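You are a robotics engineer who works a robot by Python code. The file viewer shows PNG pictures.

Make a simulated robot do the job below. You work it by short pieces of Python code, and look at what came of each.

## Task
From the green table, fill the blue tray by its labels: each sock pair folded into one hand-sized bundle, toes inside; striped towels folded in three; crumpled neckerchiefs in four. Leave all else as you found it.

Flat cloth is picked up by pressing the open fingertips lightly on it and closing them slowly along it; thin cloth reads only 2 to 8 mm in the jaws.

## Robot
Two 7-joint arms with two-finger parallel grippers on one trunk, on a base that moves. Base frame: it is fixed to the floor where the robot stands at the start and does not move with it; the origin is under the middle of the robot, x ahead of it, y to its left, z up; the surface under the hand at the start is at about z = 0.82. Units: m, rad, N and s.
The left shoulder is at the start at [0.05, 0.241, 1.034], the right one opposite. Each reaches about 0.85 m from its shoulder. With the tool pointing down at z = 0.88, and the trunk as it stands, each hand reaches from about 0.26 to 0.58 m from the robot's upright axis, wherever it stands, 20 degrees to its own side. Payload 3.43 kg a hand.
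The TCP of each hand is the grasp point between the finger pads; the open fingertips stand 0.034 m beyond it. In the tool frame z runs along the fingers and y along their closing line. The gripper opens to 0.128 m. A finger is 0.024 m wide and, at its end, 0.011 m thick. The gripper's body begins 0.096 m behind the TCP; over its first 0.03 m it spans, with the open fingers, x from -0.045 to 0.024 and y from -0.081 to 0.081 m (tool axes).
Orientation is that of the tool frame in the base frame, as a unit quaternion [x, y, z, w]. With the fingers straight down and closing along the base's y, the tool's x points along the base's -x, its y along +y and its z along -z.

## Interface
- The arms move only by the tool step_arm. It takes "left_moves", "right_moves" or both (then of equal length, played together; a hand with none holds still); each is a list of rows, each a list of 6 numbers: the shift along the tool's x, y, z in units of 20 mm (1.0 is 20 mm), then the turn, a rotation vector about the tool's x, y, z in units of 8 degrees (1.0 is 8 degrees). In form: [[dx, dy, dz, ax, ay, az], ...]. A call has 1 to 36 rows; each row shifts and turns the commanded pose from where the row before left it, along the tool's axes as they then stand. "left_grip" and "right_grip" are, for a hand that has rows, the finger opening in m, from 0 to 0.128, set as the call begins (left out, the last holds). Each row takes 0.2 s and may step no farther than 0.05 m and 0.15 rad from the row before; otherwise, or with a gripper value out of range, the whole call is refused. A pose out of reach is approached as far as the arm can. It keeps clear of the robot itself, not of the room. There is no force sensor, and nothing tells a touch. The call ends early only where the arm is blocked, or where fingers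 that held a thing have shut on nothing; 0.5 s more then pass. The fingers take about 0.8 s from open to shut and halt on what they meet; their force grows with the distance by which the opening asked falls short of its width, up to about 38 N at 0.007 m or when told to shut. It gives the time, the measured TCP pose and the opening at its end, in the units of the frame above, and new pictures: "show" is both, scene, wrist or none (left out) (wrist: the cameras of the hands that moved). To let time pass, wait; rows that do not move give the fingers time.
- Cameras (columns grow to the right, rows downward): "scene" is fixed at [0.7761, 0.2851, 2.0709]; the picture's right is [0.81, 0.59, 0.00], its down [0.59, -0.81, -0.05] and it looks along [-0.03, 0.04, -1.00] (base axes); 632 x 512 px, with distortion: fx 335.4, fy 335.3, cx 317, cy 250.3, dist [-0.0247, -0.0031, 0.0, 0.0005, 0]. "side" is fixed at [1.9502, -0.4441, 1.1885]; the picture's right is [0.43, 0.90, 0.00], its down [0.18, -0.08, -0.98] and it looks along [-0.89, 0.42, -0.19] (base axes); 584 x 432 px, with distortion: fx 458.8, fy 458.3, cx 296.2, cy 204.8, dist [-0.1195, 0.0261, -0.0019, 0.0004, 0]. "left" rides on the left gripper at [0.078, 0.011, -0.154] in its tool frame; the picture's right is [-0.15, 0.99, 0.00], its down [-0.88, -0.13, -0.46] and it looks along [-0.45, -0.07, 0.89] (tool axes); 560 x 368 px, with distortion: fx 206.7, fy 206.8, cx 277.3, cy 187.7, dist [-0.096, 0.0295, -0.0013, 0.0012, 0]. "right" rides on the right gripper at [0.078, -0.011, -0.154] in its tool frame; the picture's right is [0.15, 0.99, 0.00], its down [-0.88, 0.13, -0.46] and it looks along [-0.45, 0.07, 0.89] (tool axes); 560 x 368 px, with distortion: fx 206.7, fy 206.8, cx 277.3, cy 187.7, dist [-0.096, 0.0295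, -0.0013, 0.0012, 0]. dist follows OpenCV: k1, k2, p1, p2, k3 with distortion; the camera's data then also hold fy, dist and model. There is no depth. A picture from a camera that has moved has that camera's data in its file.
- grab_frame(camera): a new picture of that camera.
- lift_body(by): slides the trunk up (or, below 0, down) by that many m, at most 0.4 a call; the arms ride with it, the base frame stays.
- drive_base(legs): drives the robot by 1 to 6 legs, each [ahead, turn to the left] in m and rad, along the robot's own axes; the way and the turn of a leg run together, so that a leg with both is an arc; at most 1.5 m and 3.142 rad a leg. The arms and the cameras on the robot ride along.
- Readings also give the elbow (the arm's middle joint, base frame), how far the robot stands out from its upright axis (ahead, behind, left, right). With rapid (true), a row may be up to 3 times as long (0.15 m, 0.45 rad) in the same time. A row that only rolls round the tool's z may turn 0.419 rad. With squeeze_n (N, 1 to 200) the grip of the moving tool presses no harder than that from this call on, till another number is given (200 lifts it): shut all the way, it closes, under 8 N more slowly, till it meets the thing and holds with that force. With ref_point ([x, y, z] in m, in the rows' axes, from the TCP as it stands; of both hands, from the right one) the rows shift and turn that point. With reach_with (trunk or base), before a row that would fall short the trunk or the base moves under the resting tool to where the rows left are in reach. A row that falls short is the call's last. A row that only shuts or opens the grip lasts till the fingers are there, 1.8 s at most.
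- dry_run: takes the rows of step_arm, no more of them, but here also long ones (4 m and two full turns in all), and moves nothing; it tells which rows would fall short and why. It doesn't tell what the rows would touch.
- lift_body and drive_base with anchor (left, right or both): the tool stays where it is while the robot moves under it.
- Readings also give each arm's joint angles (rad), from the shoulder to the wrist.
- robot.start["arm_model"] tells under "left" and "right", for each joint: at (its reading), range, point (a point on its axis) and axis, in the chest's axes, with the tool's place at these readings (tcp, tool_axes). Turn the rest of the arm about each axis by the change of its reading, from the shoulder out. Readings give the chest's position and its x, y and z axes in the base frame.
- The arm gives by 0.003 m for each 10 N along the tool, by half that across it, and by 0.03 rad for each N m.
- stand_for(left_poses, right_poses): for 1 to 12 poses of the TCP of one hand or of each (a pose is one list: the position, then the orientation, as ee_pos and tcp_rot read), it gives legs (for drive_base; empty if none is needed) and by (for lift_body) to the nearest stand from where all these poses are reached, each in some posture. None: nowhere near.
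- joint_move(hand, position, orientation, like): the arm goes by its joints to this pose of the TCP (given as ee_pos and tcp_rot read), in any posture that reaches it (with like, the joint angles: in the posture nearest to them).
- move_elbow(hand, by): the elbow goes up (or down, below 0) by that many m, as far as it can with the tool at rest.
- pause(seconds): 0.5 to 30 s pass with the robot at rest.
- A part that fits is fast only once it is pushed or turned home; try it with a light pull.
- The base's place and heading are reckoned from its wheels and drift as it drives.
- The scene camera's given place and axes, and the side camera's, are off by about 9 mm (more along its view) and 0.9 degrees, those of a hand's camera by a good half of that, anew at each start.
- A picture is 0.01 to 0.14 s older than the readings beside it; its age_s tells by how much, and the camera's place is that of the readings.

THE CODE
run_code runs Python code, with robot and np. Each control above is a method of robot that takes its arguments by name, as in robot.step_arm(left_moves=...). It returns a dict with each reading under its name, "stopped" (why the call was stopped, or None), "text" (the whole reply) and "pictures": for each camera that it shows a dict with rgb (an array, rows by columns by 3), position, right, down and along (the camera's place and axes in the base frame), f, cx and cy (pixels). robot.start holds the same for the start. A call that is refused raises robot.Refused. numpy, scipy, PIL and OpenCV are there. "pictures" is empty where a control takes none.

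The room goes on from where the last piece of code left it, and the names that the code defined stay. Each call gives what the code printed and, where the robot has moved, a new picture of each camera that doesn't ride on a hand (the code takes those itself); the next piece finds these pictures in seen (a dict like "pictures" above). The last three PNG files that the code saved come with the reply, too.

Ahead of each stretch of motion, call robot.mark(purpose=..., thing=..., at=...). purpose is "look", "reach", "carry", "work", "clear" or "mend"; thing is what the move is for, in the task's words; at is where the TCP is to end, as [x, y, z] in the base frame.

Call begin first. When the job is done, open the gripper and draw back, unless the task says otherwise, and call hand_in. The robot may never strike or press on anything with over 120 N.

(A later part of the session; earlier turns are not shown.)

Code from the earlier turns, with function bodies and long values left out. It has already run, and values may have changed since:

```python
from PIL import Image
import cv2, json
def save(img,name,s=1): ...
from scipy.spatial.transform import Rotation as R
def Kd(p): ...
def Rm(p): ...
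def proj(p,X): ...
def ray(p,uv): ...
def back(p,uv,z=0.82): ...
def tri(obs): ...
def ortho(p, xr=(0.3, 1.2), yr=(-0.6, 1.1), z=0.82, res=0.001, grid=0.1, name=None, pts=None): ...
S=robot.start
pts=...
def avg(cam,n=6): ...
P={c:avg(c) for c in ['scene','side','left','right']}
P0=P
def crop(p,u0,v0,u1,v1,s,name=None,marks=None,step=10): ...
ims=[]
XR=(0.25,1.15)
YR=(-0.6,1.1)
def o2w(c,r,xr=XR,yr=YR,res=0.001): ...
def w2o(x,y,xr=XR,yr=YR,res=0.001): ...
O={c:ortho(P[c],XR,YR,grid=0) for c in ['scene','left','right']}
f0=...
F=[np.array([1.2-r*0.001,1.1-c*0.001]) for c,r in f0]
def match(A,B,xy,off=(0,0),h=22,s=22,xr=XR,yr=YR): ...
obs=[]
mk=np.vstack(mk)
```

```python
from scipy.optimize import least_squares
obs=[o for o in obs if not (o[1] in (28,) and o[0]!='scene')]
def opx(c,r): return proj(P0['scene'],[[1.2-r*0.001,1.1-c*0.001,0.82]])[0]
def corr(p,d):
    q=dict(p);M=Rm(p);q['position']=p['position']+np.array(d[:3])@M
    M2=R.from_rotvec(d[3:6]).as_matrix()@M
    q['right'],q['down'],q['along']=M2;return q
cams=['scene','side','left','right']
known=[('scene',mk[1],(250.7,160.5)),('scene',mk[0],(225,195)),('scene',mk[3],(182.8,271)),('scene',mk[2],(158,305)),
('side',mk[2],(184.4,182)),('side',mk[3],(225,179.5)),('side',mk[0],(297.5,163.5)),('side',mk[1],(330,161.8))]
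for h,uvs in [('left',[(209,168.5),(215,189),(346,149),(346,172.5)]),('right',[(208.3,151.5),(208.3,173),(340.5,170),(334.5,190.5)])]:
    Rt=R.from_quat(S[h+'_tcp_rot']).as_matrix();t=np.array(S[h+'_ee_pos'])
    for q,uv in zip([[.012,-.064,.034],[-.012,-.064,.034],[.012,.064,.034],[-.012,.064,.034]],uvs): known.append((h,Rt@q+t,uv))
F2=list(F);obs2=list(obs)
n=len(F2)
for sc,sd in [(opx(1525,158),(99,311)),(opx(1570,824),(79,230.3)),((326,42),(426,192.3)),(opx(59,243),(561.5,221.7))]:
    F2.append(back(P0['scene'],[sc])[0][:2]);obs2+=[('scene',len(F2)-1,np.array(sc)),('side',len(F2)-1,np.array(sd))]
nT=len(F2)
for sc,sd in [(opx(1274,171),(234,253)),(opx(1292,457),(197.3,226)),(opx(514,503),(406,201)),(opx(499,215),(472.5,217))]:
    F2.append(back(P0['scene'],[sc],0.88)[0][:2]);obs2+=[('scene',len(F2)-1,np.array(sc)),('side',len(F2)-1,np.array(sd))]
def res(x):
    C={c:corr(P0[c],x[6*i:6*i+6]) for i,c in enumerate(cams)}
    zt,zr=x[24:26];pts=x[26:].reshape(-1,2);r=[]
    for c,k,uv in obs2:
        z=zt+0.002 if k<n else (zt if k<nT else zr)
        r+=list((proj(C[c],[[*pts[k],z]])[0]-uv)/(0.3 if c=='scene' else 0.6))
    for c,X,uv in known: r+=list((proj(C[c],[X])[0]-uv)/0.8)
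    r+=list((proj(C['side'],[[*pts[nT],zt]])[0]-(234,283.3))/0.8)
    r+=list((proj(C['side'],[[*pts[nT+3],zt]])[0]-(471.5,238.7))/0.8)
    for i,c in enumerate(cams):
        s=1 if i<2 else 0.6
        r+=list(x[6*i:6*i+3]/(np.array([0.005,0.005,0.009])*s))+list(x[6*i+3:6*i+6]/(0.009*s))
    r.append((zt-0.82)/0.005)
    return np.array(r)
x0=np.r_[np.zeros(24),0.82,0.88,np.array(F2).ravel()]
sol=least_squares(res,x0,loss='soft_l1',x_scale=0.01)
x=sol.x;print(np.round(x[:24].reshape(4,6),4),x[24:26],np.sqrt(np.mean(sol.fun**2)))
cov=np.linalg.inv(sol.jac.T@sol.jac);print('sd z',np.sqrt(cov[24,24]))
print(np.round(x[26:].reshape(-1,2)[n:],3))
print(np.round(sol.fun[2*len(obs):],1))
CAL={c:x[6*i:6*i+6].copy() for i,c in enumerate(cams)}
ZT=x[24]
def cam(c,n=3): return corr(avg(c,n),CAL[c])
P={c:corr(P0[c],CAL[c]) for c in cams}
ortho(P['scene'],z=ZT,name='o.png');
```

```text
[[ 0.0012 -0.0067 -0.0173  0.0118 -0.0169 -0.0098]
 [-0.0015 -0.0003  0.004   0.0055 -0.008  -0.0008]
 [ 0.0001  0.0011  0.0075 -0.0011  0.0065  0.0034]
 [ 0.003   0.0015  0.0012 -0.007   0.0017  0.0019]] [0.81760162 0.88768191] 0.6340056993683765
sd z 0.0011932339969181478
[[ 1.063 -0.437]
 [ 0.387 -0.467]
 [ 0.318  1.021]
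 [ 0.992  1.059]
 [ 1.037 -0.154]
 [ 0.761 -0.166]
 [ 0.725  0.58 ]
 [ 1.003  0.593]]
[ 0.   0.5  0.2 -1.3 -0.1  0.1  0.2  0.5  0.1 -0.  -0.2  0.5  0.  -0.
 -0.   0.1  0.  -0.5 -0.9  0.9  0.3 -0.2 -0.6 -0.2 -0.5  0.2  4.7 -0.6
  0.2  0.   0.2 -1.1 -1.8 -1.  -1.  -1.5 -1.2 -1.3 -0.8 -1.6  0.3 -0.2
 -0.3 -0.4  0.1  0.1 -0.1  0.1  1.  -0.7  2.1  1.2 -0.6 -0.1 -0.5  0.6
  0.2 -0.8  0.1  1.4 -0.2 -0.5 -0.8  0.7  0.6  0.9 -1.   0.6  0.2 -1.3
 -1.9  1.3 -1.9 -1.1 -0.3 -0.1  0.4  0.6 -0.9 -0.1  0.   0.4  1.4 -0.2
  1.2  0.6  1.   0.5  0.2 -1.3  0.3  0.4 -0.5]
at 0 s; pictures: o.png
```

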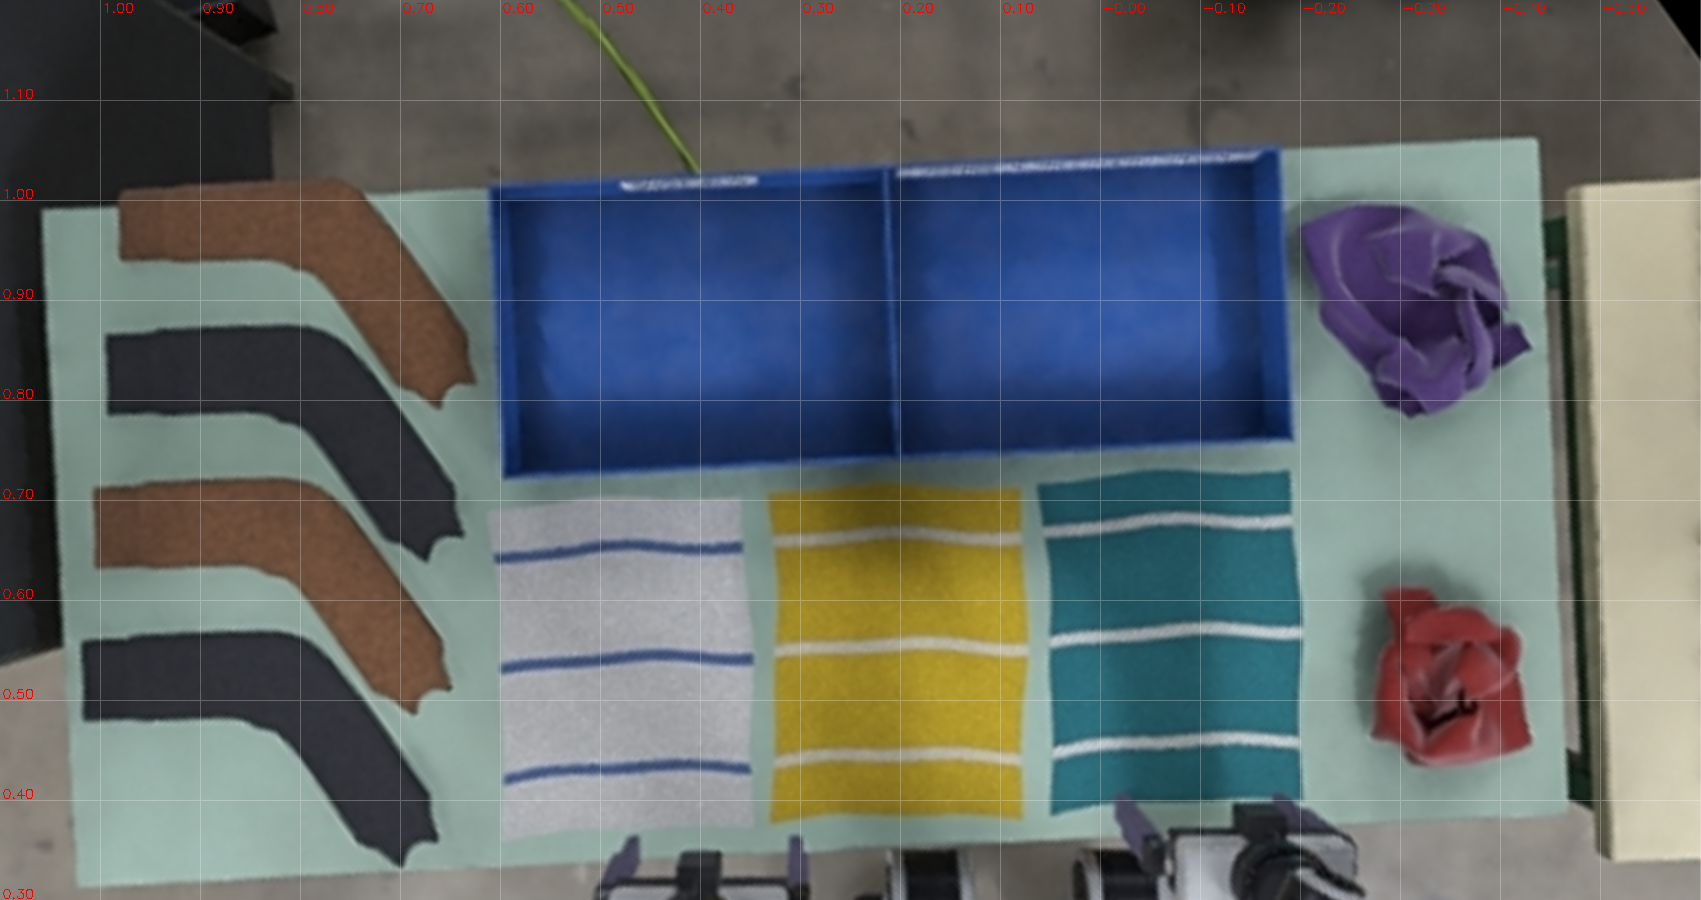

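```python
from scipy.spatial.transform import Slerp
from scipy.interpolate import PchipInterpolator, CubicSpline
AM=robot.start['arm_model']
def fk(h,q):
    m=AM[h];Rr=np.eye(3);t=np.zeros(3);el=None
    for i in range(7):
        a=np.array(m['axis'][i]);a=a/np.linalg.norm(a);p=np.array(m['point'][i])
        if i==3: el=Rr@p+t
        Ri=R.from_rotvec(a*(q[i]-m['at'][i])).as_matrix()
        t=Rr@(p-Ri@p)+t;Rr=Rr@Ri
    return Rr@np.array(m['tcp'])+t, Rr@np.array(m['tool_axes']).T, el
def ik(h,pos,rot,base,cz=1.034,q0=None):
    Rb=R.from_euler('z',base[2]).as_matrix();p=Rb.T@(np.array(pos)-[base[0],base[1],cz]);M=Rb.T@rot.as_matrix()
    rg=np.array(AM[h]['range']);q0=np.array(AM[h]['at'] if q0 is None else q0)
    def f(q):
        a,b,_=fk(h,q);return np.r_[(a-p)*10,R.from_matrix(b@M.T).as_rotvec()*2,(q-q0)*0.01]
    s=least_squares(f,np.clip(q0,rg[:,0]+.04,rg[:,1]-.04),bounds=(rg[:,0]+.03,rg[:,1]-.03))
    return s.x,np.linalg.norm(s.fun[:6])
DOWN=R.from_quat([0,1,0,0])
def ori(yaw=0,tilt=0,tdir=0):
    # yaw deg about base z from the start orientation; tilt deg: fingers lean to point toward azimuth tdir
    d=np.radians(tdir);ax=np.array([np.sin(d),-np.cos(d),0])
    return R.from_rotvec(ax*np.radians(tilt))*R.from_euler('z',yaw,degrees=True)*DOWN
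def tip2tcp(tip,rot): return np.array(tip,float)-rot.apply([0,0,0.034])
CMD={};LAST=robot.start
def sync(r=None):
    r=r or LAST
    for h in ['left','right']: CMD[h]=(np.array(r[h+'_ee_pos'],float),R.from_quat(r[h+'_tcp_rot']))
sync()
def torows(h,poses,start=None):
    p,r=start or CMD[h];rows=[]
    for p2,r2 in poses:
        rows.append([float(v) for v in np.r_[r.inv().apply(p2-p)/0.02,(r.inv()*r2).as_rotvec()/np.radians(8)]]);p,r=p2,r2
    return rows
def dense(start,wps,smooth=True,N=400):
    ps=np.array([start[0]]+[w[0] for w in wps]);rs=[start[1]]+[w[1] for w in wps]
    return ps,rs
def plan(W,v=0.04,w=0.135,ease=True,minrows=1,start=None):
    # W: hand -> list of (tcp,rot), equal lengths; one common timing
    start=start or CMD
    n=len(next(iter(W.values())));seg=np.zeros(n)
    D={}
    for h,wp in W.items():
        ps=np.array([start[h][0]]+[np.array(a[0],float) for a in wp]);rs=R.concatenate([start[h][1]]+[a[1] for a in wp])
        seg=np.maximum(seg,np.maximum(np.linalg.norm(np.diff(ps,axis=0),axis=1)/v,(rs[:-1].inv()*rs[1:]).magnitude()/w));D[h]=(ps,rs)
    T=np.r_[0,np.cumsum(np.maximum(seg,1e-3))]
    tt=np.linspace(0,T[-1],600);cost=np.zeros(599);Fn={}
    for h,(ps,rs) in D.items():
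        Fn[h]=(PchipInterpolator(T,ps),Slerp(T,rs));a=Fn[h][0](tt);b=Fn[h][1](tt)
        cost=np.maximum(cost,np.maximum(np.linalg.norm(np.diff(a,axis=0),axis=1)/v,(b[:-1].inv()*b[1:]).magnitude()/w))
    s=np.r_[0,np.cumsum(cost+1e-9)];L=s[-1]
    N=max(minrows,int(np.ceil(L+(1.0 if ease and L>2 else 0))))
    wt=np.ones(N)
    if ease and N>2: wt[0]=wt[-1]=0.5
    ts=np.clip(np.interp(np.cumsum(wt)/wt.sum()*L,s,tt),0,T[-1])
    return {h:[(Fn[h][0](t),Fn[h][1](t)) for t in ts] for h in W}
def status(r):
    for h in ['left','right']:
        p=np.array(r[h+'_ee_pos']);q=R.from_quat(r[h+'_tcp_rot'])
        print(h,'tip',np.round(p+q.apply([0,0,.034]),4),'err mm',np.round((p-CMD[h][0])*1000,1),'deg %.1f'%np.degrees((q*CMD[h][1].inv()).magnitude()),'w',r[h+'_width'],'q',np.round(r[h+'_joint angles'],2).tolist(),'el',r[h+'_elbow'])
    print('t',r['clock'],'base',r['robot x, y, heading'],'chest',r['chest position'],'stopped',r['stopped'])
def run(PL,grip=None,quiet=False,**kw):
    global LAST
    n=len(next(iter(PL.values())))
    k=int(np.ceil(n/36));cuts=np.linspace(0,n,k+1).round().astype(int)
    for a,b in zip(cuts[:-1],cuts[1:]):
        args=dict(kw)
        for h in PL:
            args[h+'_moves']=torows(h,PL[h][a:b])
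            if grip and h in grip and a==0: args[h+'_grip']=float(grip[h])
        r=robot.step_arm(**args);LAST=r
        for h in PL: CMD[h]=PL[h][b-1]
        if r['stopped']:
            print('STOP',r['text']);status(r);sync();raise RuntimeError('stopped')
    if not quiet: status(r)
    return r
def dry(PL,start=None):
    a={}
    for h in PL:
        p=PL[h]
        if len(p)>36: p=[p[i] for i in np.linspace(0,len(p)-1,36).round().astype(int)]
        a[h+'_moves']=torows(h,p,start[h] if start else None)
    print(robot.dry_run(**a)['text'])
def T(tip,rot): return (tip2tcp(tip,rot),rot)
for h,yaw,ys in [('left',-90,(0.015,0.29)),('right',90,(-0.165,0.115))]:
  for y in ys:
    for xx,tl in [(0.41,0),(0.69,0),(0.61,-30),(0.5,30)]:
        q,e=ik(h,*T([xx,y,ZT],ori(yaw,tl)),base=(0.17,0.01,0.1));print(h,y,xx,tl,np.round(q,2),round(e,3))
print(tri([(P['scene'],(148,198)),(P['side'],(229,195))]))
print(tri([(P['scene'],(110,249)),(P['side'],(180,195))]))
for z in (0.85,0.9): print(back(P['scene'],[(148,198),(137,222),(117,246)],z))
crop(P['side'],120,30,300,250,5,'b.png',step=20);
```

```text
left 0.015 0.41 0 [-1.12  2.54  1.4   2.43  1.86 -1.05  0.1 ] 0.848
left 0.015 0.69 0 [-1.12  2.54  1.18  1.88  1.85 -0.88 -0.48] 1.397
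left 0.015 0.61 -30 [-1.12  2.54  1.15  1.82  2.3  -1.06 -0.6 ] 1.585
left 0.015 0.5 30 [-1.12  2.54  1.33  2.48  1.31 -1.07  0.24] 0.919
left 0.29 0.41 0 [-0.51  2.04  0.67  2.48  1.93 -1.32 -0.54] 0.076
left 0.29 0.69 0 [-1.12  2.54  1.03  1.42  1.98 -1.34 -1.  ] 0.079
left 0.29 0.61 -30 [-1.12  2.54  0.95  1.37  2.25 -1.62 -1.08] 0.439
left 0.29 0.5 30 [-0.39  2.11  0.43  2.48  1.53 -0.96 -0.44] 0.408
right -0.165 0.41 0 [ 1.3   0.87 -1.02  2.48 -1.28  1.94 -2.97] 0.338
right -0.165 0.69 0 [ 2.39  0.5  -2.54  2.1  -1.62  0.86 -2.97] 1.025
right -0.165 0.61 -30 [ 1.37  0.7  -1.17  1.79 -1.33  1.98 -2.97] 1.246
right -0.165 0.5 30 [ 1.99  0.82 -1.79  2.48 -1.6   1.57 -2.95] 0.646
right 0.115 0.41 0 [ 1.86 -0.06 -1.59  1.92 -1.31  1.44 -2.65] 0.0
right 0.115 0.69 0 [ 1.8   0.06 -1.72  1.45 -1.57  1.39 -2.97] 0.785
right 0.115 0.61 -30 [ 1.34 -0.   -1.06  1.26 -1.57  1.95 -2.97] 0.947
right 0.115 0.5 30 [ 2.07 -0.18 -1.77  2.01 -1.64  1.45 -2.43] 0.0
(array([0.13935594, 0.12373158, 0.84629372]), [array([-0.9,  0.5]), array([0.8, 0.2])])
(array([ 0.15484519, -0.09329173,  0.86965533]), [array([ 1.9, -1.1]), array([-1.8, -0.7])])
[[ 0.14297721  0.12758935  0.85      ]
 [ 0.16333499  0.03206166  0.85      ]
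 [ 0.15608618 -0.08277006  0.85      ]]
[[ 0.16843624  0.13416888  0.9       ]
 [ 0.18797216  0.04249774  0.9       ]
 [ 0.18101599 -0.06769811  0.9       ]]
at 0 s; pictures: b.png
```

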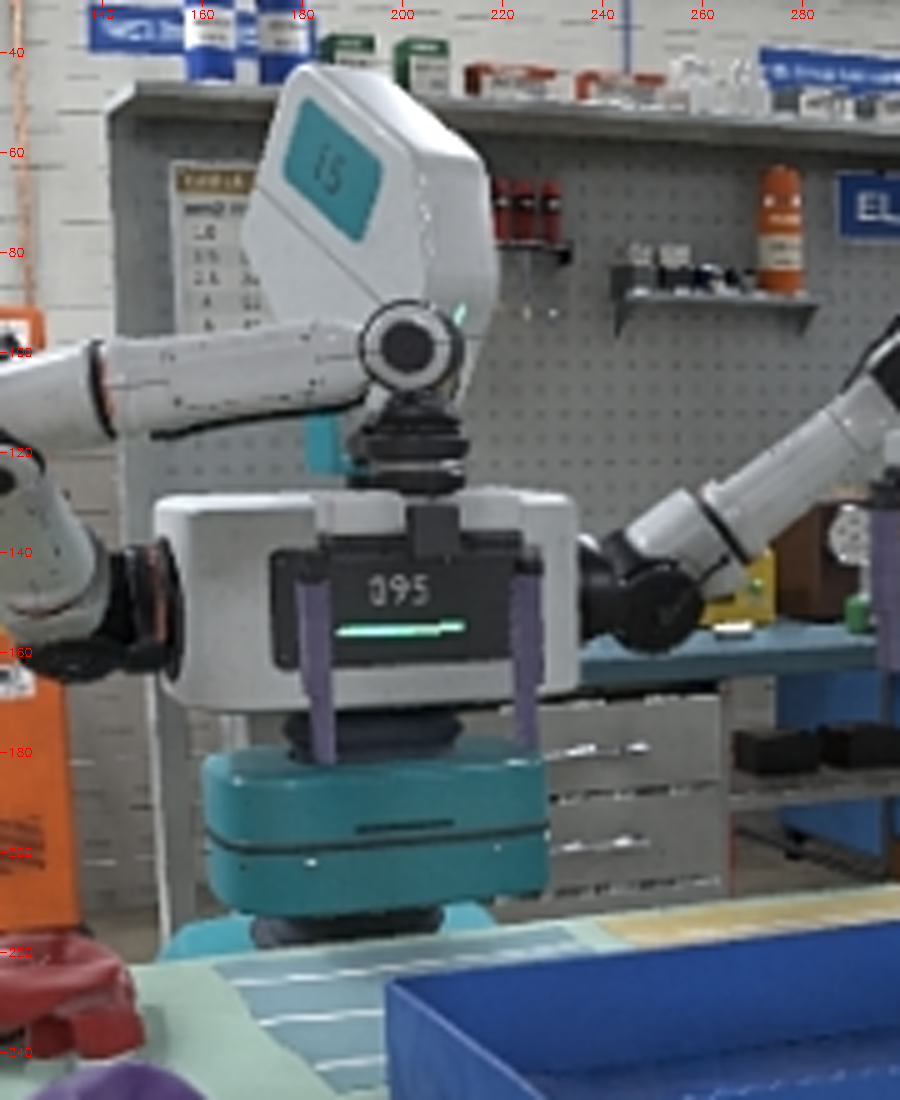

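```python
QN=np.array([2.1,0.33,-1.65,1.51,-1.08,1.69,-1.96]);QF=np.array([2.1,0.33,-1.65,1.51,2.06,-1.69,1.18])
for h in ['left','right']:
    print(h,[np.round(a,3) for a in fk(h,QN)])
QS={'right':{'N':QN,'F':QF},'left':{'N':QN*[1,1,1,1,1,1,1],'F':QF}}
import itertools
for s in itertools.product([1,-1],repeat=3):
    q=QN*np.array([1,1,s[0],1,s[1],1,s[2]]);print(s,np.round(fk('left',q)[0],3),np.round(fk('left',q)[1][:,0],2))
```

```text
left [array([ 0.437,  0.053, -0.04 ]), array([[-1.   ,  0.009,  0.005],
       [ 0.009,  1.   , -0.003],
       [-0.005, -0.003, -1.   ]]), array([0.31 , 0.323, 0.15 ])]
right [array([ 0.437, -0.053, -0.04 ]), array([[-1.   , -0.009,  0.005],
       [-0.009,  1.   ,  0.003],
       [-0.005,  0.003, -1.   ]]), array([ 0.31 , -0.323,  0.15 ])]
(1, 1, 1) [ 0.437  0.053 -0.04 ] [-1.    0.01 -0.01]
(1, 1, -1) [ 0.437  0.053 -0.04 ] [0.72 0.7  0.  ]
(1, -1, 1) [0.238 0.022 0.321] [0.34 0.64 0.69]
(1, -1, -1) [0.238 0.022 0.322] [-0.54  0.08 -0.84]
(-1, 1, 1) [0.063 0.613 0.219] [-0.34 -0.61 -0.72]
(-1, 1, -1) [0.063 0.613 0.219] [ 0.56 -0.11  0.82]
(-1, -1, 1) [ 0.28   0.582 -0.131] [ 0.97 -0.17  0.15]
(-1, -1, -1) [ 0.281  0.582 -0.131] [-0.84 -0.54  0.09]
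at 0 s; pictures: none, as the robot has not moved
```

```python
def test(base,items,cz=1.034,br=('N','F')):
    for h,tip,rot,lab in items:
        s='%s %s %s'%(h,lab,np.round(tip,2))
        for b in br:
            q0=(QN if b=='N' else QF).copy()
            best=None
            for d7 in (0,1.5,-1.5):
                q0b=q0.copy();q0b[6]=np.clip(q0[6]+d7,-2.9,2.9)
                q,e=ik(h,*T(tip,rot),base=base,cz=cz,q0=q0b)
                if best is None or e<best[1]-1e-3: best=(q,e)
                if e<0.005: break
            s+=' | %s %s %s'%(b,np.round(best[0],1).tolist(),'ok' if best[1]<0.005 else 'NO %.2f'%best[1])
        print(s)
it=[]
for h,yaws,ys in [('left',(-90,90),(0.015,0.29)),('right',(-90,90),(-0.165,0.115))]:
 for yaw in yaws:
  for y in ys:
    for xx,tl in [(0.41,0),(0.69,0),(0.61,-30),(0.5,30),(0.91,35)]:
        it.append((h,[xx,y,ZT],ori(yaw,tl),'yaw%d t%d'%(yaw,tl)))
test((0.165,0.0,0.047),it)
```

```text
left yaw-90 t0 [0.41 0.02 0.82] | N [1.8, 0.2, -1.6, 2.2, -1.3, 1.5, -2.8] ok | F [1.8, 0.2, -1.6, 2.2, 1.8, -1.5, 0.4] ok
left yaw-90 t0 [0.69 0.02 0.82] | N [1.9, 0.2, -1.9, 1.7, -1.6, 1.2, -3.0] NO 0.96 | F [1.8, 0.1, -1.7, 1.1, 1.8, -1.5, -0.6] ok
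left yaw-90 t-30 [0.61 0.02 0.82] | N [1.4, 0.1, -1.1, 1.4, -1.5, 2.0, -3.0] NO 1.15 | F [1.6, -0.1, -1.6, 0.7, 2.0, -2.0, -0.7] ok
left yaw-90 t30 [0.5  0.02 0.82] | N [2.1, 0.1, -1.8, 2.3, -1.8, 1.4, -2.5] ok | F [2.1, 0.1, -1.8, 2.3, 1.4, -1.4, 0.6] ok
left yaw-90 t35 [0.91 0.02 0.82] | N [2.0, -0.2, -2.5, 1.2, -1.8, 0.5, -3.0] NO 0.61 | F [1.7, -0.2, -2.0, 0.6, 1.6, -1.0, -0.8] ok
left yaw-90 t0 [0.41 0.29 0.82] | N [1.5, 1.0, -1.2, 2.5, -1.3, 2.0, -3.0] NO 0.74 | F [2.0, 1.4, -1.8, 2.5, 1.8, -1.6, -0.5] NO 0.11
left yaw-90 t0 [0.69 0.29 0.82] | N [2.3, 0.6, -2.5, 2.1, -1.8, 0.9, -3.0] NO 1.33 | F [1.8, 0.7, -1.8, 1.4, 1.8, -1.6, -1.0] ok
left yaw-90 t-30 [0.61 0.29 0.82] | N [1.5, 0.7, -1.3, 1.8, -1.4, 2.0, -3.0] NO 1.79 | F [1.7, 0.6, -1.8, 1.1, 2.0, -2.0, -1.1] ok
left yaw-90 t30 [0.5  0.29 0.82] | N [2.5, 0.7, -2.5, 2.5, -1.8, 1.1, -3.0] NO 0.76 | F [2.1, 1.4, -1.9, 2.5, 1.4, -1.4, -0.6] NO 0.44
left yaw-90 t35 [0.91 0.29 0.82] | N [2.0, 0.5, -2.5, 1.4, -2.3, 0.4, -3.0] NO 0.70 | F [1.7, 0.5, -1.9, 1.0, 1.5, -0.9, -1.0] ok
left yaw90 t0 [0.41 0.02 0.82] | N [2.7, -0.1, -2.2, 2.2, -0.5, 0.7, -0.3] ok | F [2.7, -0.1, -2.2, 2.2, 2.6, -0.7, 2.9] ok
left yaw90 t0 [0.69 0.02 0.82] | N [1.9, 0.0, -1.9, 1.1, -1.1, 1.4, -0.6] ok | F [1.9, 0.0, -1.9, 1.1, 2.0, -1.4, 2.5] ok
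left yaw90 t-30 [0.61 0.02 0.82] | N [1.7, -0.1, -1.9, 0.7, -0.9, 1.9, -0.8] ok | F [1.7, -0.1, -1.9, 0.7, 2.3, -1.9, 2.3] ok
left yaw90 t30 [0.5  0.02 0.82] | N [1.7, 0.1, -1.6, 2.3, -1.9, 1.8, 0.5] ok | F [2.9, -0.3, -2.3, 2.2, 2.5, -0.3, 3.0] NO 0.32
left yaw90 t35 [0.91 0.02 0.82] | N [1.7, -0.2, -2.0, 0.6, -1.6, 1.0, -0.8] ok | F [1.7, -0.2, -2.0, 0.6, 1.6, -1.0, 2.4] ok
left yaw90 t0 [0.41 0.29 0.82] | N [2.1, 1.4, -1.9, 2.5, -1.3, 1.6, -0.5] NO 0.11 | F [2.1, 1.4, -1.9, 2.5, 1.8, -1.6, 2.6] NO 0.11
left yaw90 t0 [0.69 0.29 0.82] | N [1.9, 0.7, -2.0, 1.4, -1.3, 1.5, -1.0] ok | F [1.9, 0.7, -2.0, 1.4, 1.9, -1.5, 2.2] ok
left yaw90 t-30 [0.61 0.29 0.82] | N [1.8, 0.5, -2.0, 1.1, -1.0, 1.9, -1.1] ok | F [1.8, 0.5, -2.0, 1.1, 2.2, -1.9, 2.0] ok
left yaw90 t30 [0.5  0.29 0.82] | N [2.1, 1.4, -1.9, 2.5, -1.7, 1.4, -0.6] NO 0.44 | F [2.1, 1.4, -1.9, 2.5, 1.4, -1.4, 2.6] NO 0.44
left yaw90 t35 [0.91 0.29 0.82] | N [1.7, 0.5, -1.9, 1.0, -1.6, 0.9, -1.0] ok | F [1.7, 0.5, -1.9, 1.0, 1.5, -0.9, 2.1] ok
right yaw-90 t0 [ 0.41 -0.16  0.82] | N [2.8, 0.5, -2.5, 2.5, -0.8, 0.8, -0.4] NO 0.20 | F [2.6, 0.7, -2.3, 2.5, 2.1, -1.1, 3.0] NO 0.20
right yaw-90 t0 [ 0.69 -0.16  0.82] | N [2.0, 0.6, -2.0, 1.5, -1.2, 1.4, -0.7] ok | F [2.0, 0.6, -2.0, 1.5, 1.9, -1.4, 2.4] ok
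right yaw-90 t-30 [ 0.61 -0.16  0.82] | N [1.9, 0.4, -2.1, 1.2, -0.8, 1.8, -0.9] ok | F [1.9, 0.4, -2.1, 1.2, 2.3, -1.8, 2.3] ok
right yaw-90 t30 [ 0.5  -0.16  0.82] | N [1.8, 0.8, -1.6, 2.5, -1.7, 1.7, 0.2] NO 0.51 | F [1.1, 0.8, -0.9, 2.5, 1.3, -2.0, 3.0] NO 0.59
right yaw-90 t35 [ 0.91 -0.16  0.82] | N [1.7, 0.5, -1.8, 1.1, -1.8, 1.0, -0.7] ok | F [1.7, 0.5, -1.8, 1.1, 1.3, -1.0, 2.4] ok
right yaw-90 t0 [0.41 0.12 0.82] | N [2.6, -0.3, -2.0, 1.8, -0.5, 0.8, -0.1] ok | F [2.6, -0.3, -2.1, 1.8, 2.8, -0.8, 3.0] ok
right yaw-90 t0 [0.69 0.12 0.82] | N [1.8, -0.3, -1.9, 0.7, -1.1, 1.5, -0.6] ok | F [1.8, -0.3, -1.9, 0.7, 2.0, -1.5, 2.5] ok
right yaw-90 t-30 [0.61 0.12 0.82] | N [1.6, -0.4, -1.6, 0.4, -1.2, 1.9, -0.7] NO 0.14 | F [1.6, -0.4, -1.6, 0.4, 2.0, -1.9, 2.4] NO 0.14
right yaw-90 t30 [0.5  0.12 0.82] | N [1.9, -0.2, -1.7, 1.9, -1.8, 1.6, 0.6] ok | F [2.9, -0.4, -2.2, 2.0, 2.6, -0.5, 3.0] NO 0.51
right yaw-90 t35 [0.91 0.12 0.82] | N [1.6, -0.4, -1.6, 0.3, -2.0, 1.1, -0.7] NO 0.20 | F [1.6, -0.4, -1.6, 0.3, 1.1, -1.1, 2.4] NO 0.20
right yaw90 t0 [ 0.41 -0.16  0.82] | N [1.4, 0.8, -1.1, 2.5, -1.3, 1.9, -3.0] NO 0.20 | F [1.9, 0.9, -1.7, 2.5, 1.9, -1.5, 0.1] NO 0.20
right yaw90 t0 [ 0.69 -0.16  0.82] | N [2.4, 0.4, -2.5, 2.1, -1.6, 0.8, -3.0] NO 1.05 | F [1.8, 0.6, -1.8, 1.5, 1.8, -1.5, -0.7] ok
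right yaw90 t-30 [ 0.61 -0.16  0.82] | N [1.4, 0.6, -1.2, 1.7, -1.4, 2.0, -3.0] NO 1.29 | F [1.6, 0.5, -1.6, 1.2, 2.0, -1.9, -0.7] ok
right yaw90 t30 [ 0.5  -0.16  0.82] | N [1.9, 0.7, -1.7, 2.5, -1.7, 1.6, -2.9] NO 0.51 | F [2.4, 0.6, -2.1, 2.5, 1.6, -1.2, 0.2] NO 0.51
right yaw90 t35 [ 0.91 -0.16  0.82] | N [2.1, 0.3, -2.5, 1.5, -2.1, 0.6, -3.0] NO 0.54 | F [1.8, 0.4, -2.0, 1.1, 1.4, -0.9, -0.7] ok
right yaw90 t0 [0.41 0.12 0.82] | N [1.9, -0.1, -1.6, 1.8, -1.3, 1.4, -2.7] ok | F [1.9, -0.1, -1.6, 1.8, 1.8, -1.4, 0.4] ok
right yaw90 t0 [0.69 0.12 0.82] | N [1.8, -0.0, -1.8, 1.4, -1.6, 1.3, -3.0] NO 0.87 | F [1.8, -0.3, -1.7, 0.7, 1.8, -1.6, -0.6] ok
right yaw90 t-30 [0.61 0.12 0.82] | N [1.4, -0.1, -1.1, 1.2, -1.6, 1.9, -3.0] NO 1.06 | F [1.6, -0.4, -1.6, 0.4, 2.0, -1.9, -0.7] NO 0.14
right yaw90 t30 [0.5  0.12 0.82] | N [2.1, -0.2, -1.8, 1.9, -1.6, 1.4, -2.5] ok | F [2.1, -0.2, -1.8, 1.9, 1.5, -1.4, 0.6] ok
right yaw90 t35 [0.91 0.12 0.82] | N [1.9, -0.3, -2.5, 1.0, -1.7, 0.6, -3.0] NO 0.69 | F [1.6, -0.4, -1.6, 0.3, 1.1, -1.1, -0.7] NO 0.20
at 0 s; pictures: none, as the robot has not moved
```

```python
ps=cam('scene',10)
A=np.array([1.003,0.593]);B=np.array([1.037,-0.154])
def wall(p,name=None,off=0.004,res=0.0005):
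    u=(B-A)/np.linalg.norm(B-A);nrm=np.array([-1,0])*off
    s=np.arange(0,0.747,res);z=np.arange(0.91,0.80,-res)
    Sg,Z=np.meshgrid(s,z)
    X=np.c_[A[0]+nrm[0]+u[0]*Sg.ravel(),A[1]+u[1]*Sg.ravel(),Z.ravel()]
    uv=proj(p,X).reshape(Sg.shape+(2,)).astype(np.float32)
    im=cv2.remap(p['rgb'],uv[...,0],uv[...,1],cv2.INTER_LANCZOS4)
    if name: Image.fromarray(im).save(name)
    return im
im=wall(ps);Image.fromarray(np.vstack([im,cv2.resize(im,None,fx=1,fy=0.5)])).save('a.png')
crop(ps,290,240,410,410,7,'b.png');
```

```text
at 0 s; pictures: a.png, b.png
```

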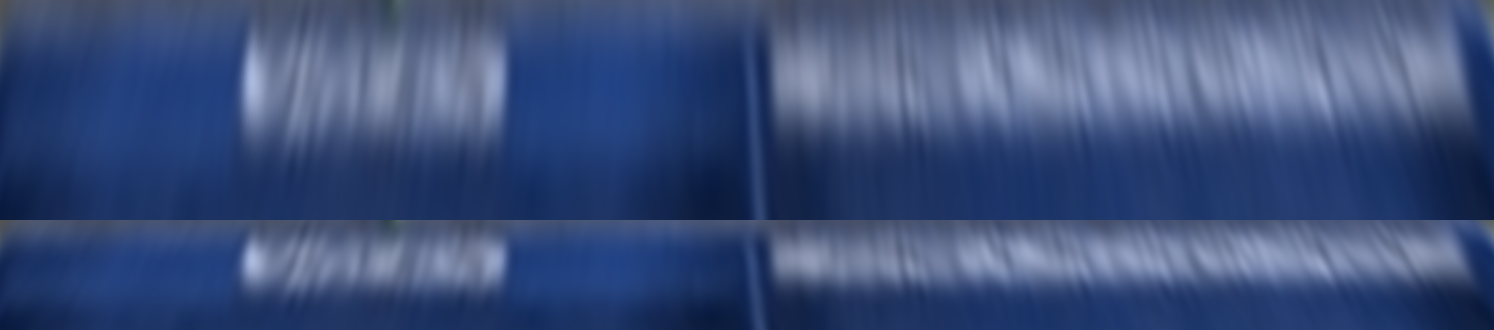

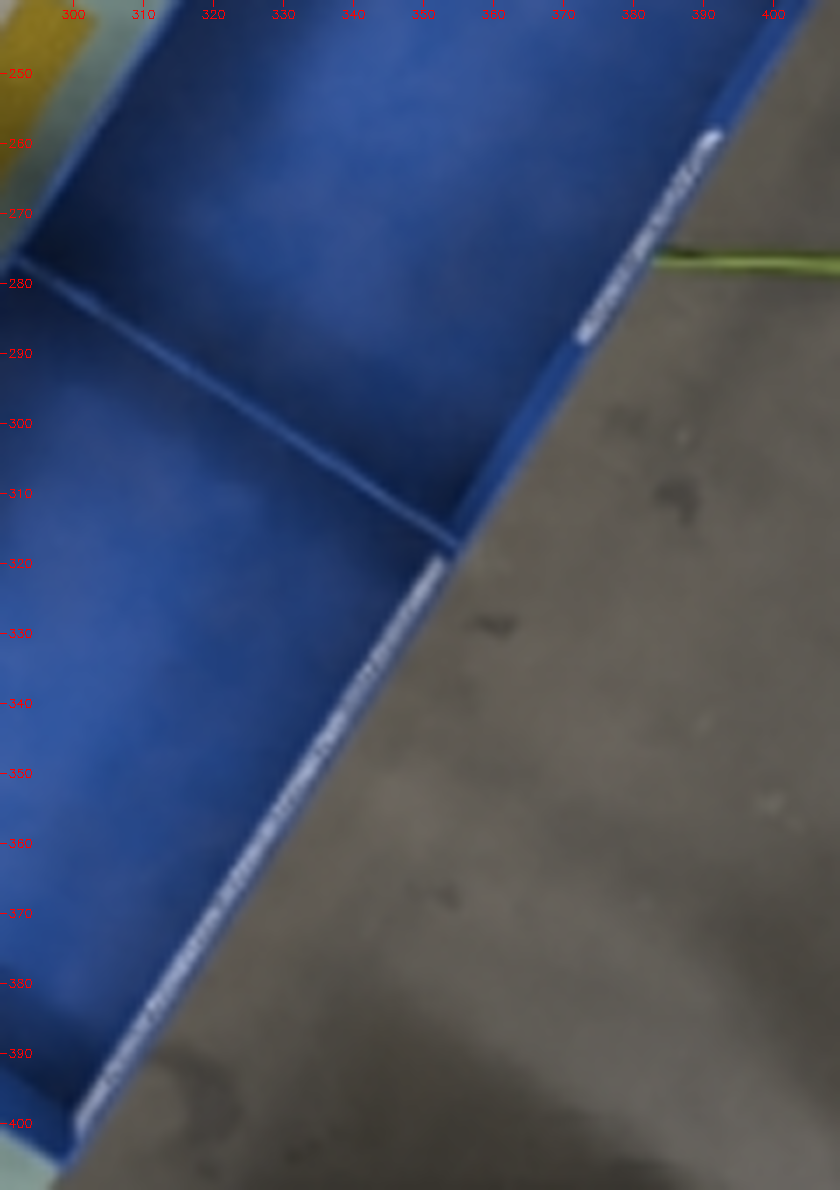

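```python
robot.mark(purpose='reach',thing='yellow striped towel',at=[0.41,0.29,0.86])
r=robot.drive_base(legs=[[0.075,0.5],[0.078,-0.453]]);LAST=r;sync();status(r);print(r['text'])
TH=2.7
tp,tr=T([0.46,0.29,0.97],ori(-90+TH))
q,e=ik('left',tp,tr,r['robot x, y, heading'],q0=[1.9,1.0,-1.8,2.2,1.8,-1.6,-0.6]);print(q,e)
q0=np.array(r['left_joint angles'])
for s in np.linspace(0,1,6):
    a,b,el=fk('left',q0+(q-q0)*s);print(np.round(a,3),np.round(b[:,2],2),np.round(el,2))
```

```text
left tip [0.5474 0.4245 0.997 ] err mm [0. 0. 0.] deg 0.0 w 0.128 q [-0.34, 2.25, 0.6, 1.62, 2.22, -1.69, 0.41] el [0.265, 0.518, 1.22]
right tip [ 0.5856 -0.0033  0.9596] err mm [0. 0. 0.] deg 0.0 w 0.128 q [2.1, 0.33, -1.65, 1.51, -1.08, 1.7, -1.96] el [0.467, -0.275, 1.183]
t 3.5 base [0.1428, 0.0407, 0.038] chest [0.1469, 0.0383, 1.0341] stopped None
clock: 3.5
left_ee_pos: [0.5474, 0.4245, 1.031]
left_tcp_rot: [-0.017, 1.0, 0.0, 0.0]
left_width: 0.128
left_joint angles: [-0.34, 2.25, 0.604, 1.616, 2.215, -1.686, 0.407]
left_elbow: [0.265, 0.518, 1.22]
right_ee_pos: [0.5856, -0.0033, 0.9936]
right_tcp_rot: [-0.016, 1.0, 0.0, 0.0]
right_width: 0.128
right_joint angles: [2.098, 0.333, -1.653, 1.51, -1.079, 1.695, -1.955]
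right_elbow: [0.467, -0.275, 1.183]
trunk travel left (down, up): [-0.205, 0.196]
robot x, y, heading: [0.1428, 0.0407, 0.038]
stands out: [0.48, 0.28, 0.55, 0.38]
chest position: [0.1469, 0.0383, 1.0341]
chest axes: [[0.9995, 0.0318, 0.0001], [-0.0318, 0.9995, 0.0], [-0.0001, 0.0, 1.0]]
[ 2.23464812  0.99996353 -1.59869491  2.07412896  2.1558339  -1.84859783
 -0.40849249] 2.871814551129809e-05
[ 0.413  0.373 -0.003] [ 0.  0. -1.] [0.13 0.48 0.19]
[ 0.35   0.443 -0.012] [ 0.08 -0.17 -0.98] [0.05 0.52 0.13]
[ 0.332  0.423 -0.052] [ 0.09 -0.39 -0.92] [0.03 0.55 0.05]
[ 0.343  0.345 -0.066] [ 0.01 -0.49 -0.87] [0.09 0.55 0.  ]
[ 0.341  0.267 -0.051] [-0.07 -0.36 -0.93] [0.16 0.53 0.02]
[ 0.326  0.237 -0.03 ] [ 0. -0. -1.] [0.2  0.49 0.11]
at 4 s; pictures: scene, side
```

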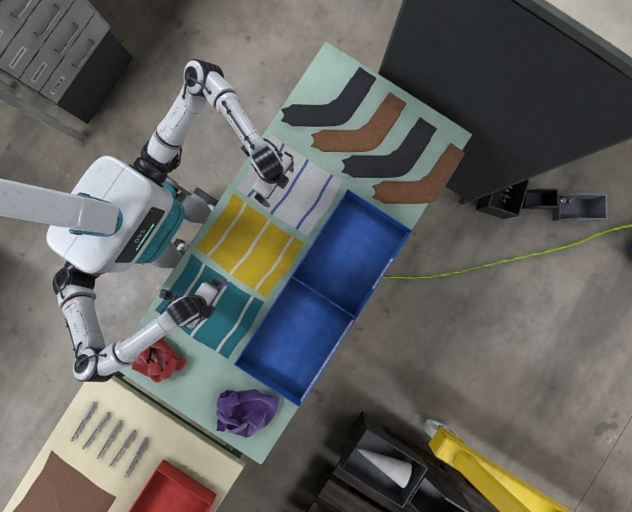

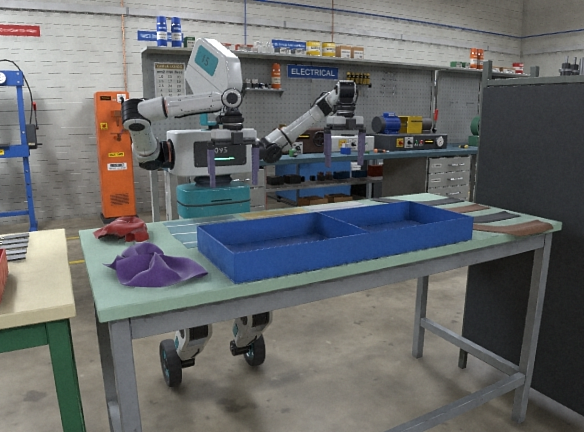

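```python
def base(r=None):
    r=r or LAST;a=r['chest axes'][0];return (r['chest position'][0],r['chest position'][1],np.arctan2(a[1],a[0]))
RAW=[('A0',{c:avg(c,3) for c in cams})]
q,e=ik('left',tp,tr,base(),q0=[1.9,1.0,-1.8,2.2,1.8,-1.6,-0.6])
robot.mark(purpose='reach',thing='yellow striped towel',at=[float(v) for v in tp])
r=robot.joint_move(hand='left',position=[float(v) for v in tp],orientation=[float(v) for v in tr.as_quat()],like=[float(v) for v in q]);LAST=r
CMD['left']=(tp,tr);status(r)
pl=avg('left',4);RAW.append(('A1',{'left':pl}))
save(pl['rgb'],'l.png',2);wall(corr(pl,CAL['left']),'w.png');
```

```text
left tip [0.4601 0.2898 0.9698] err mm [ 0.2 -0.2 -0.2] deg 0.2 w 0.128 q [2.21, 1.02, -1.56, 2.09, 2.16, -1.87, -0.39] el [0.325, 0.539, 1.141]
right tip [ 0.5859 -0.0035  0.9597] err mm [ 0.3 -0.2  0.1] deg 0.0 w 0.128 q [2.1, 0.33, -1.66, 1.51, -1.07, 1.69, -1.96] el [0.466, -0.275, 1.185]
t 8.8 base [0.143, 0.0408, 0.038] chest [0.1471, 0.0383, 1.0337] stopped None
at 9 s; pictures: scene, side, l.png, w.png
```

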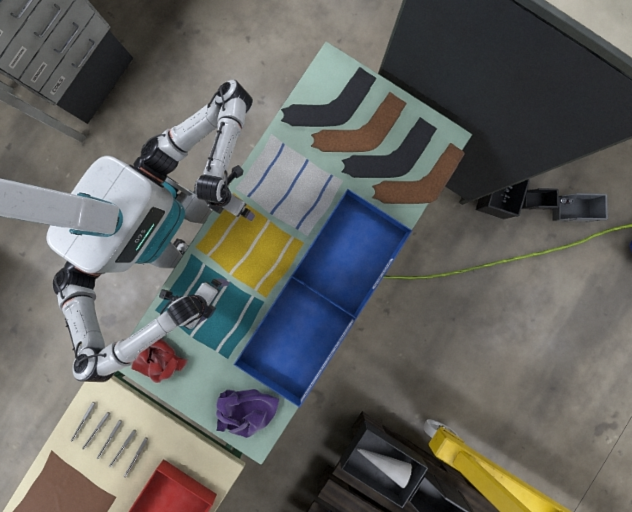

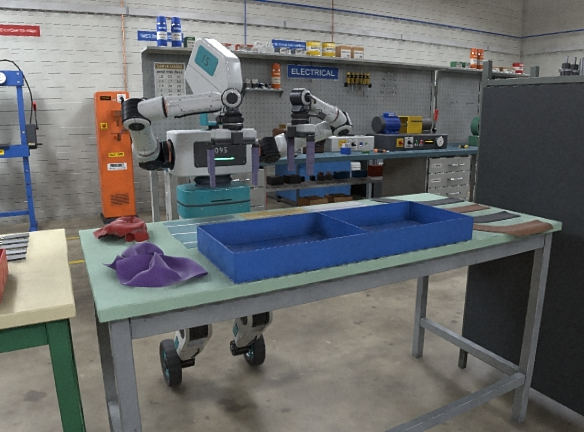

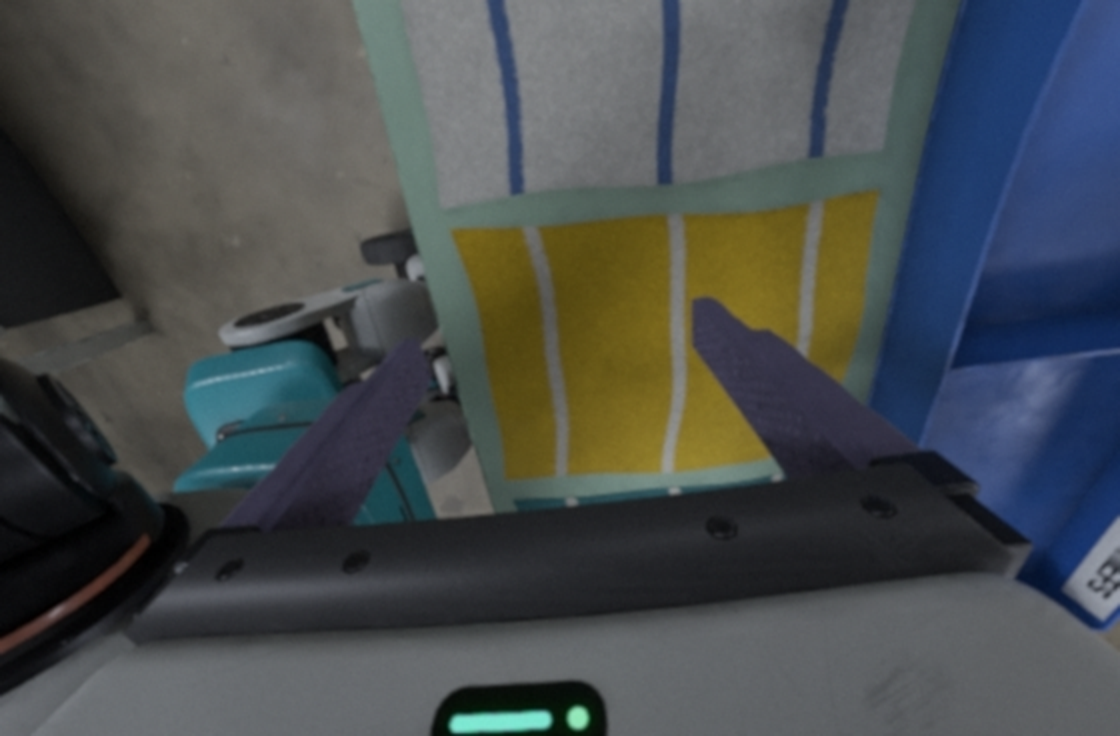

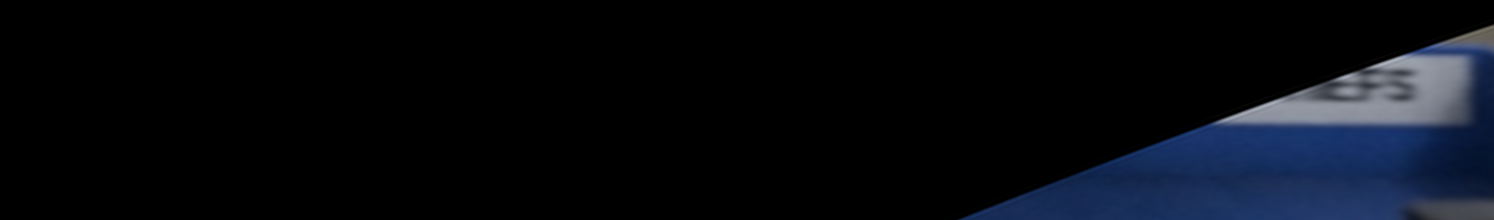

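```python
robot.mark(purpose='reach',thing='yellow striped towel',at=[0.42,0.115,0.93])
PL=plan({'right':[T([0.50,0.07,0.94],ori(-45)),T([0.425,0.11,0.885],ori(-90+TH))],'left':[T([0.44,0.29,0.93],ori(-90+TH)),T([0.42,0.295,0.885],ori(-90+TH))]})
dry(PL)
r=run(PL,grip={'left':0.05,'right':0.05})
RAW.append(('A2',{c:avg(c,3) for c in cams}))
save(RAW[-1][1]['left']['rgb'],'l.png',2);save(RAW[-1][1]['right']['rgb'],'r.png',2)
```

```text
every row is in reach
left tip [0.42   0.295  0.8848] err mm [-0.   0.  -0.2] deg 0.1 w 0.0503 q [2.11, 1.18, -1.63, 2.39, 2.03, -1.72, -0.32] el [0.297, 0.564, 1.102]
right tip [0.4247 0.1096 0.8843] err mm [-0.2 -0.4 -0.7] deg 0.3 w 0.05 q [2.37, 0.0, -1.83, 1.85, -0.8, 1.19, 0.0] el [0.423, -0.175, 1.252]
t 11.8 base [0.143, 0.0408, 0.038] chest [0.1471, 0.0384, 1.0335] stopped None
at 12 s; pictures: scene, side, l.png, r.png
```

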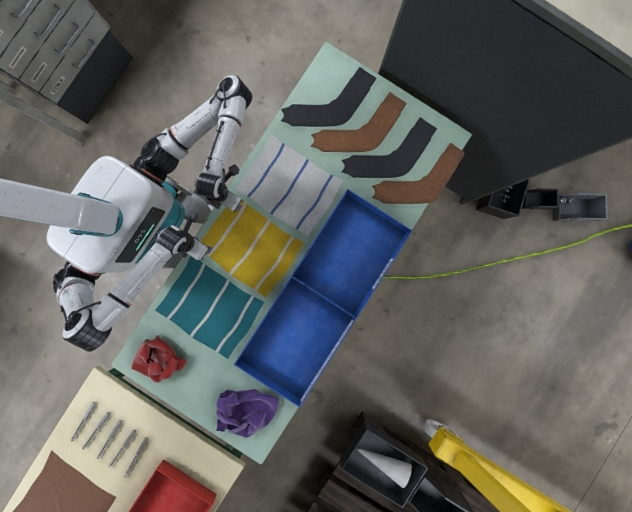

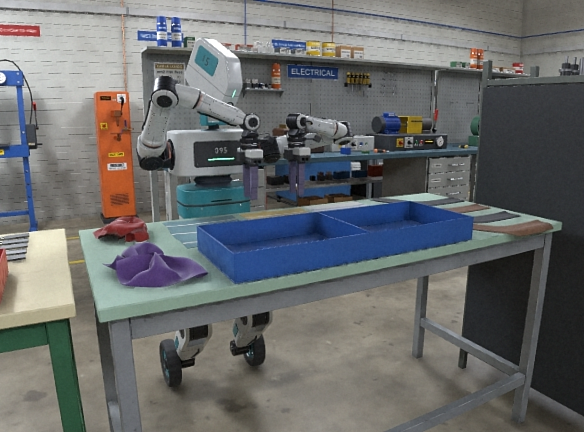

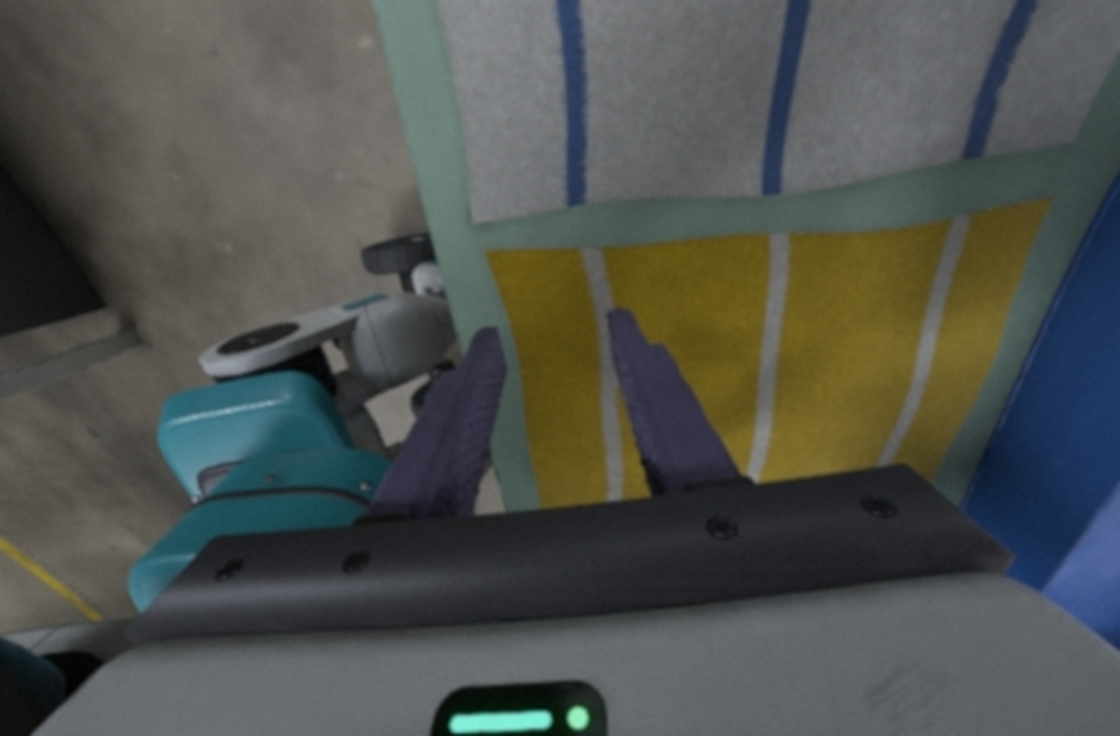

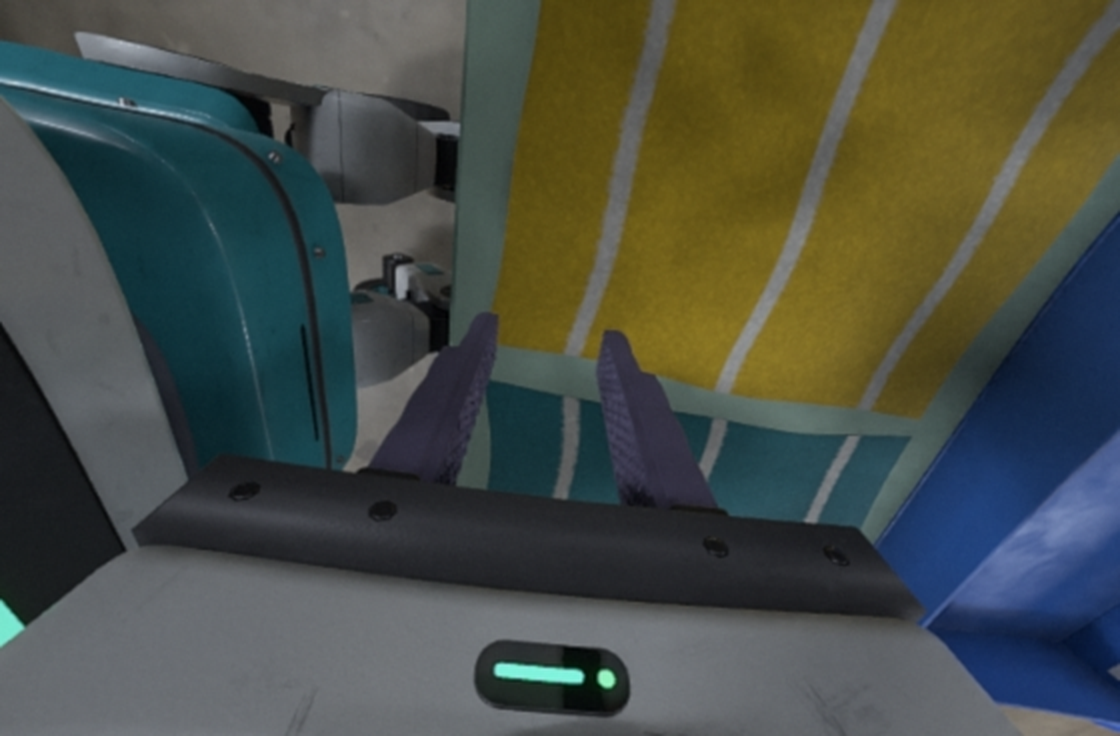

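```python
def shift(p,o):
    # move a camera by planar offset o=(dx,dy,dth about (0.5,0.2))
    Rz=R.from_euler('z',o[2]).as_matrix();c=np.array([0.5,0.2,0]);q=dict(p)
    q['position']=Rz@(p['position']-c)+c+[o[0],o[1],0]
    for k in ('right','down','along'): q[k]=Rz@p[k]
    return q
Os=ortho(P['scene'],XR,YR,z=ZT+0.002,grid=0)
Fw=[back(P['scene'],[o[2]],ZT+0.002)[0][:2] for o in obs if o[0]=='scene']
extra=[(769,493),(1021,489),(1021,538),(778,541),(742,547),(742,499),(1038,484),(1045,530),(1290,471),(752,659),(500,668),(1026,650)]
Fw2=[np.array([1.2-r*0.001,1.1-c*0.001]) for c,r in extra]
views=[]
for nm,d in RAW:
    for h in ('left','right'):
        if h in d: views.append((h,d[h],nm))
obs3=[]
allF=[(k,f) for k,f in enumerate(Fw)]+[(100+k,f) for k,f in enumerate(Fw2)]
for vi,(h,p,nm) in enumerate(views):
    pc=corr(p,CAL[h]);Oh=ortho(pc,XR,YR,z=ZT+0.002,grid=0);s=nm+h
    for k,f in allF:
        q,v=match(Os,Oh,f,h=18,s=9)
        if q is not None and v>0.95:
            s+=' %d%s'%(k,np.round((q-f)*1000).astype(int).tolist());obs3.append((vi,k,proj(pc,[[*q,ZT+0.002]])[0]))
    print(s)
ex={100+k:proj(P['scene'],[[*f,ZT+0.002]])[0] for k,f in enumerate(Fw2)}
nx=len(x)
def res2(y):
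    xx=y[:nx];r=list(res(xx));o=y[nx:nx+3];pe=y[nx+3:].reshape(-1,2);pts=xx[26:].reshape(-1,2);z=xx[24]+0.002
    Cs=corr(P0['scene'],xx[:6])
    for k in ex: r+=list((proj(Cs,[[*pe[k-100],z]])[0]-ex[k])/0.3)
    V=[shift(corr(p,xx[12:18] if h=='left' else xx[18:24]),o) for h,p,nm in views]
    for vi,k,uv in obs3:
        r+=list((proj(V[vi],[[*(pts[k] if k<100 else pe[k-100]),z]])[0]-uv)/0.7)
    return np.array(r)
sol2=least_squares(res2,np.r_[x,0,0,0,np.array(Fw2).ravel()],loss='soft_l1',x_scale=0.01)
y=sol2.x;print(np.round(y[:24].reshape(4,6),4),y[24:26],y[nx:nx+3],np.sqrt(np.mean(sol2.fun**2)))
cov=np.linalg.inv(sol2.jac.T@sol2.jac);print('sd z',np.sqrt(cov[24,24]))
```

```text
A0left 1[5, 0] 2[5, -1] 3[5, -2] 4[5, -2] 5[5, -3] 6[3, -2] 7[4, -1] 8[4, -2] 9[4, -3] 10[5, -1] 11[5, -2] 12[3, -2] 13[1, -1] 14[3, -1] 16[3, -1] 18[3, -2] 23[5, -2] 24[6, -3] 27[6, -3] 29[7, -1] 100[4, -2] 102[4, -2] 103[5, -2] 104[5, -3] 105[6, -3] 107[3, -1] 108[3, -3] 109[5, -2] 110[6, -2] 111[4, -2]
A0right 7[4, -1] 8[4, -2] 10[5, -1] 11[5, -3] 12[3, -2] 14[3, -2] 15[3, -1] 16[4, -2] 17[3, -1] 18[3, -3] 26[5, 1] 27[6, 0] 100[4, -2] 101[3, -3] 102[4, -3] 103[5, -2] 105[6, -1] 107[3, -3] 111[4, -2]
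A1left 3[2, 0] 4[3, -1] 5[3, -1] 6[1, 0] 7[2, 0] 8[2, 1] 10[3, 0] 12[1, 2] 27[4, 1] 104[3, -1] 105[3, 1] 109[3, -1] 111[1, 2]
A2left 4[3, -1] 6[2, 0] 7[2, 0] 10[3, 0] 109[3, -1]
A2right 14[2, 0] 16[2, -1] 101[3, -2] 102[3, -2]
[[ 0.0021 -0.0053 -0.022   0.0111 -0.0177 -0.0118]
 [-0.0033 -0.0004 -0.0021  0.0058 -0.0097 -0.0009]
 [ 0.0014  0.0007  0.0065  0.0011  0.0062  0.0013]
 [ 0.0039  0.0015  0.0001 -0.0069  0.004   0.0007]] [0.81718977 0.88760034] [-0.00321142  0.00143586  0.00321142] 0.5854908424045198
sd z 0.0010210466159950669
at 12 s; pictures: none, as the robot has not moved
```

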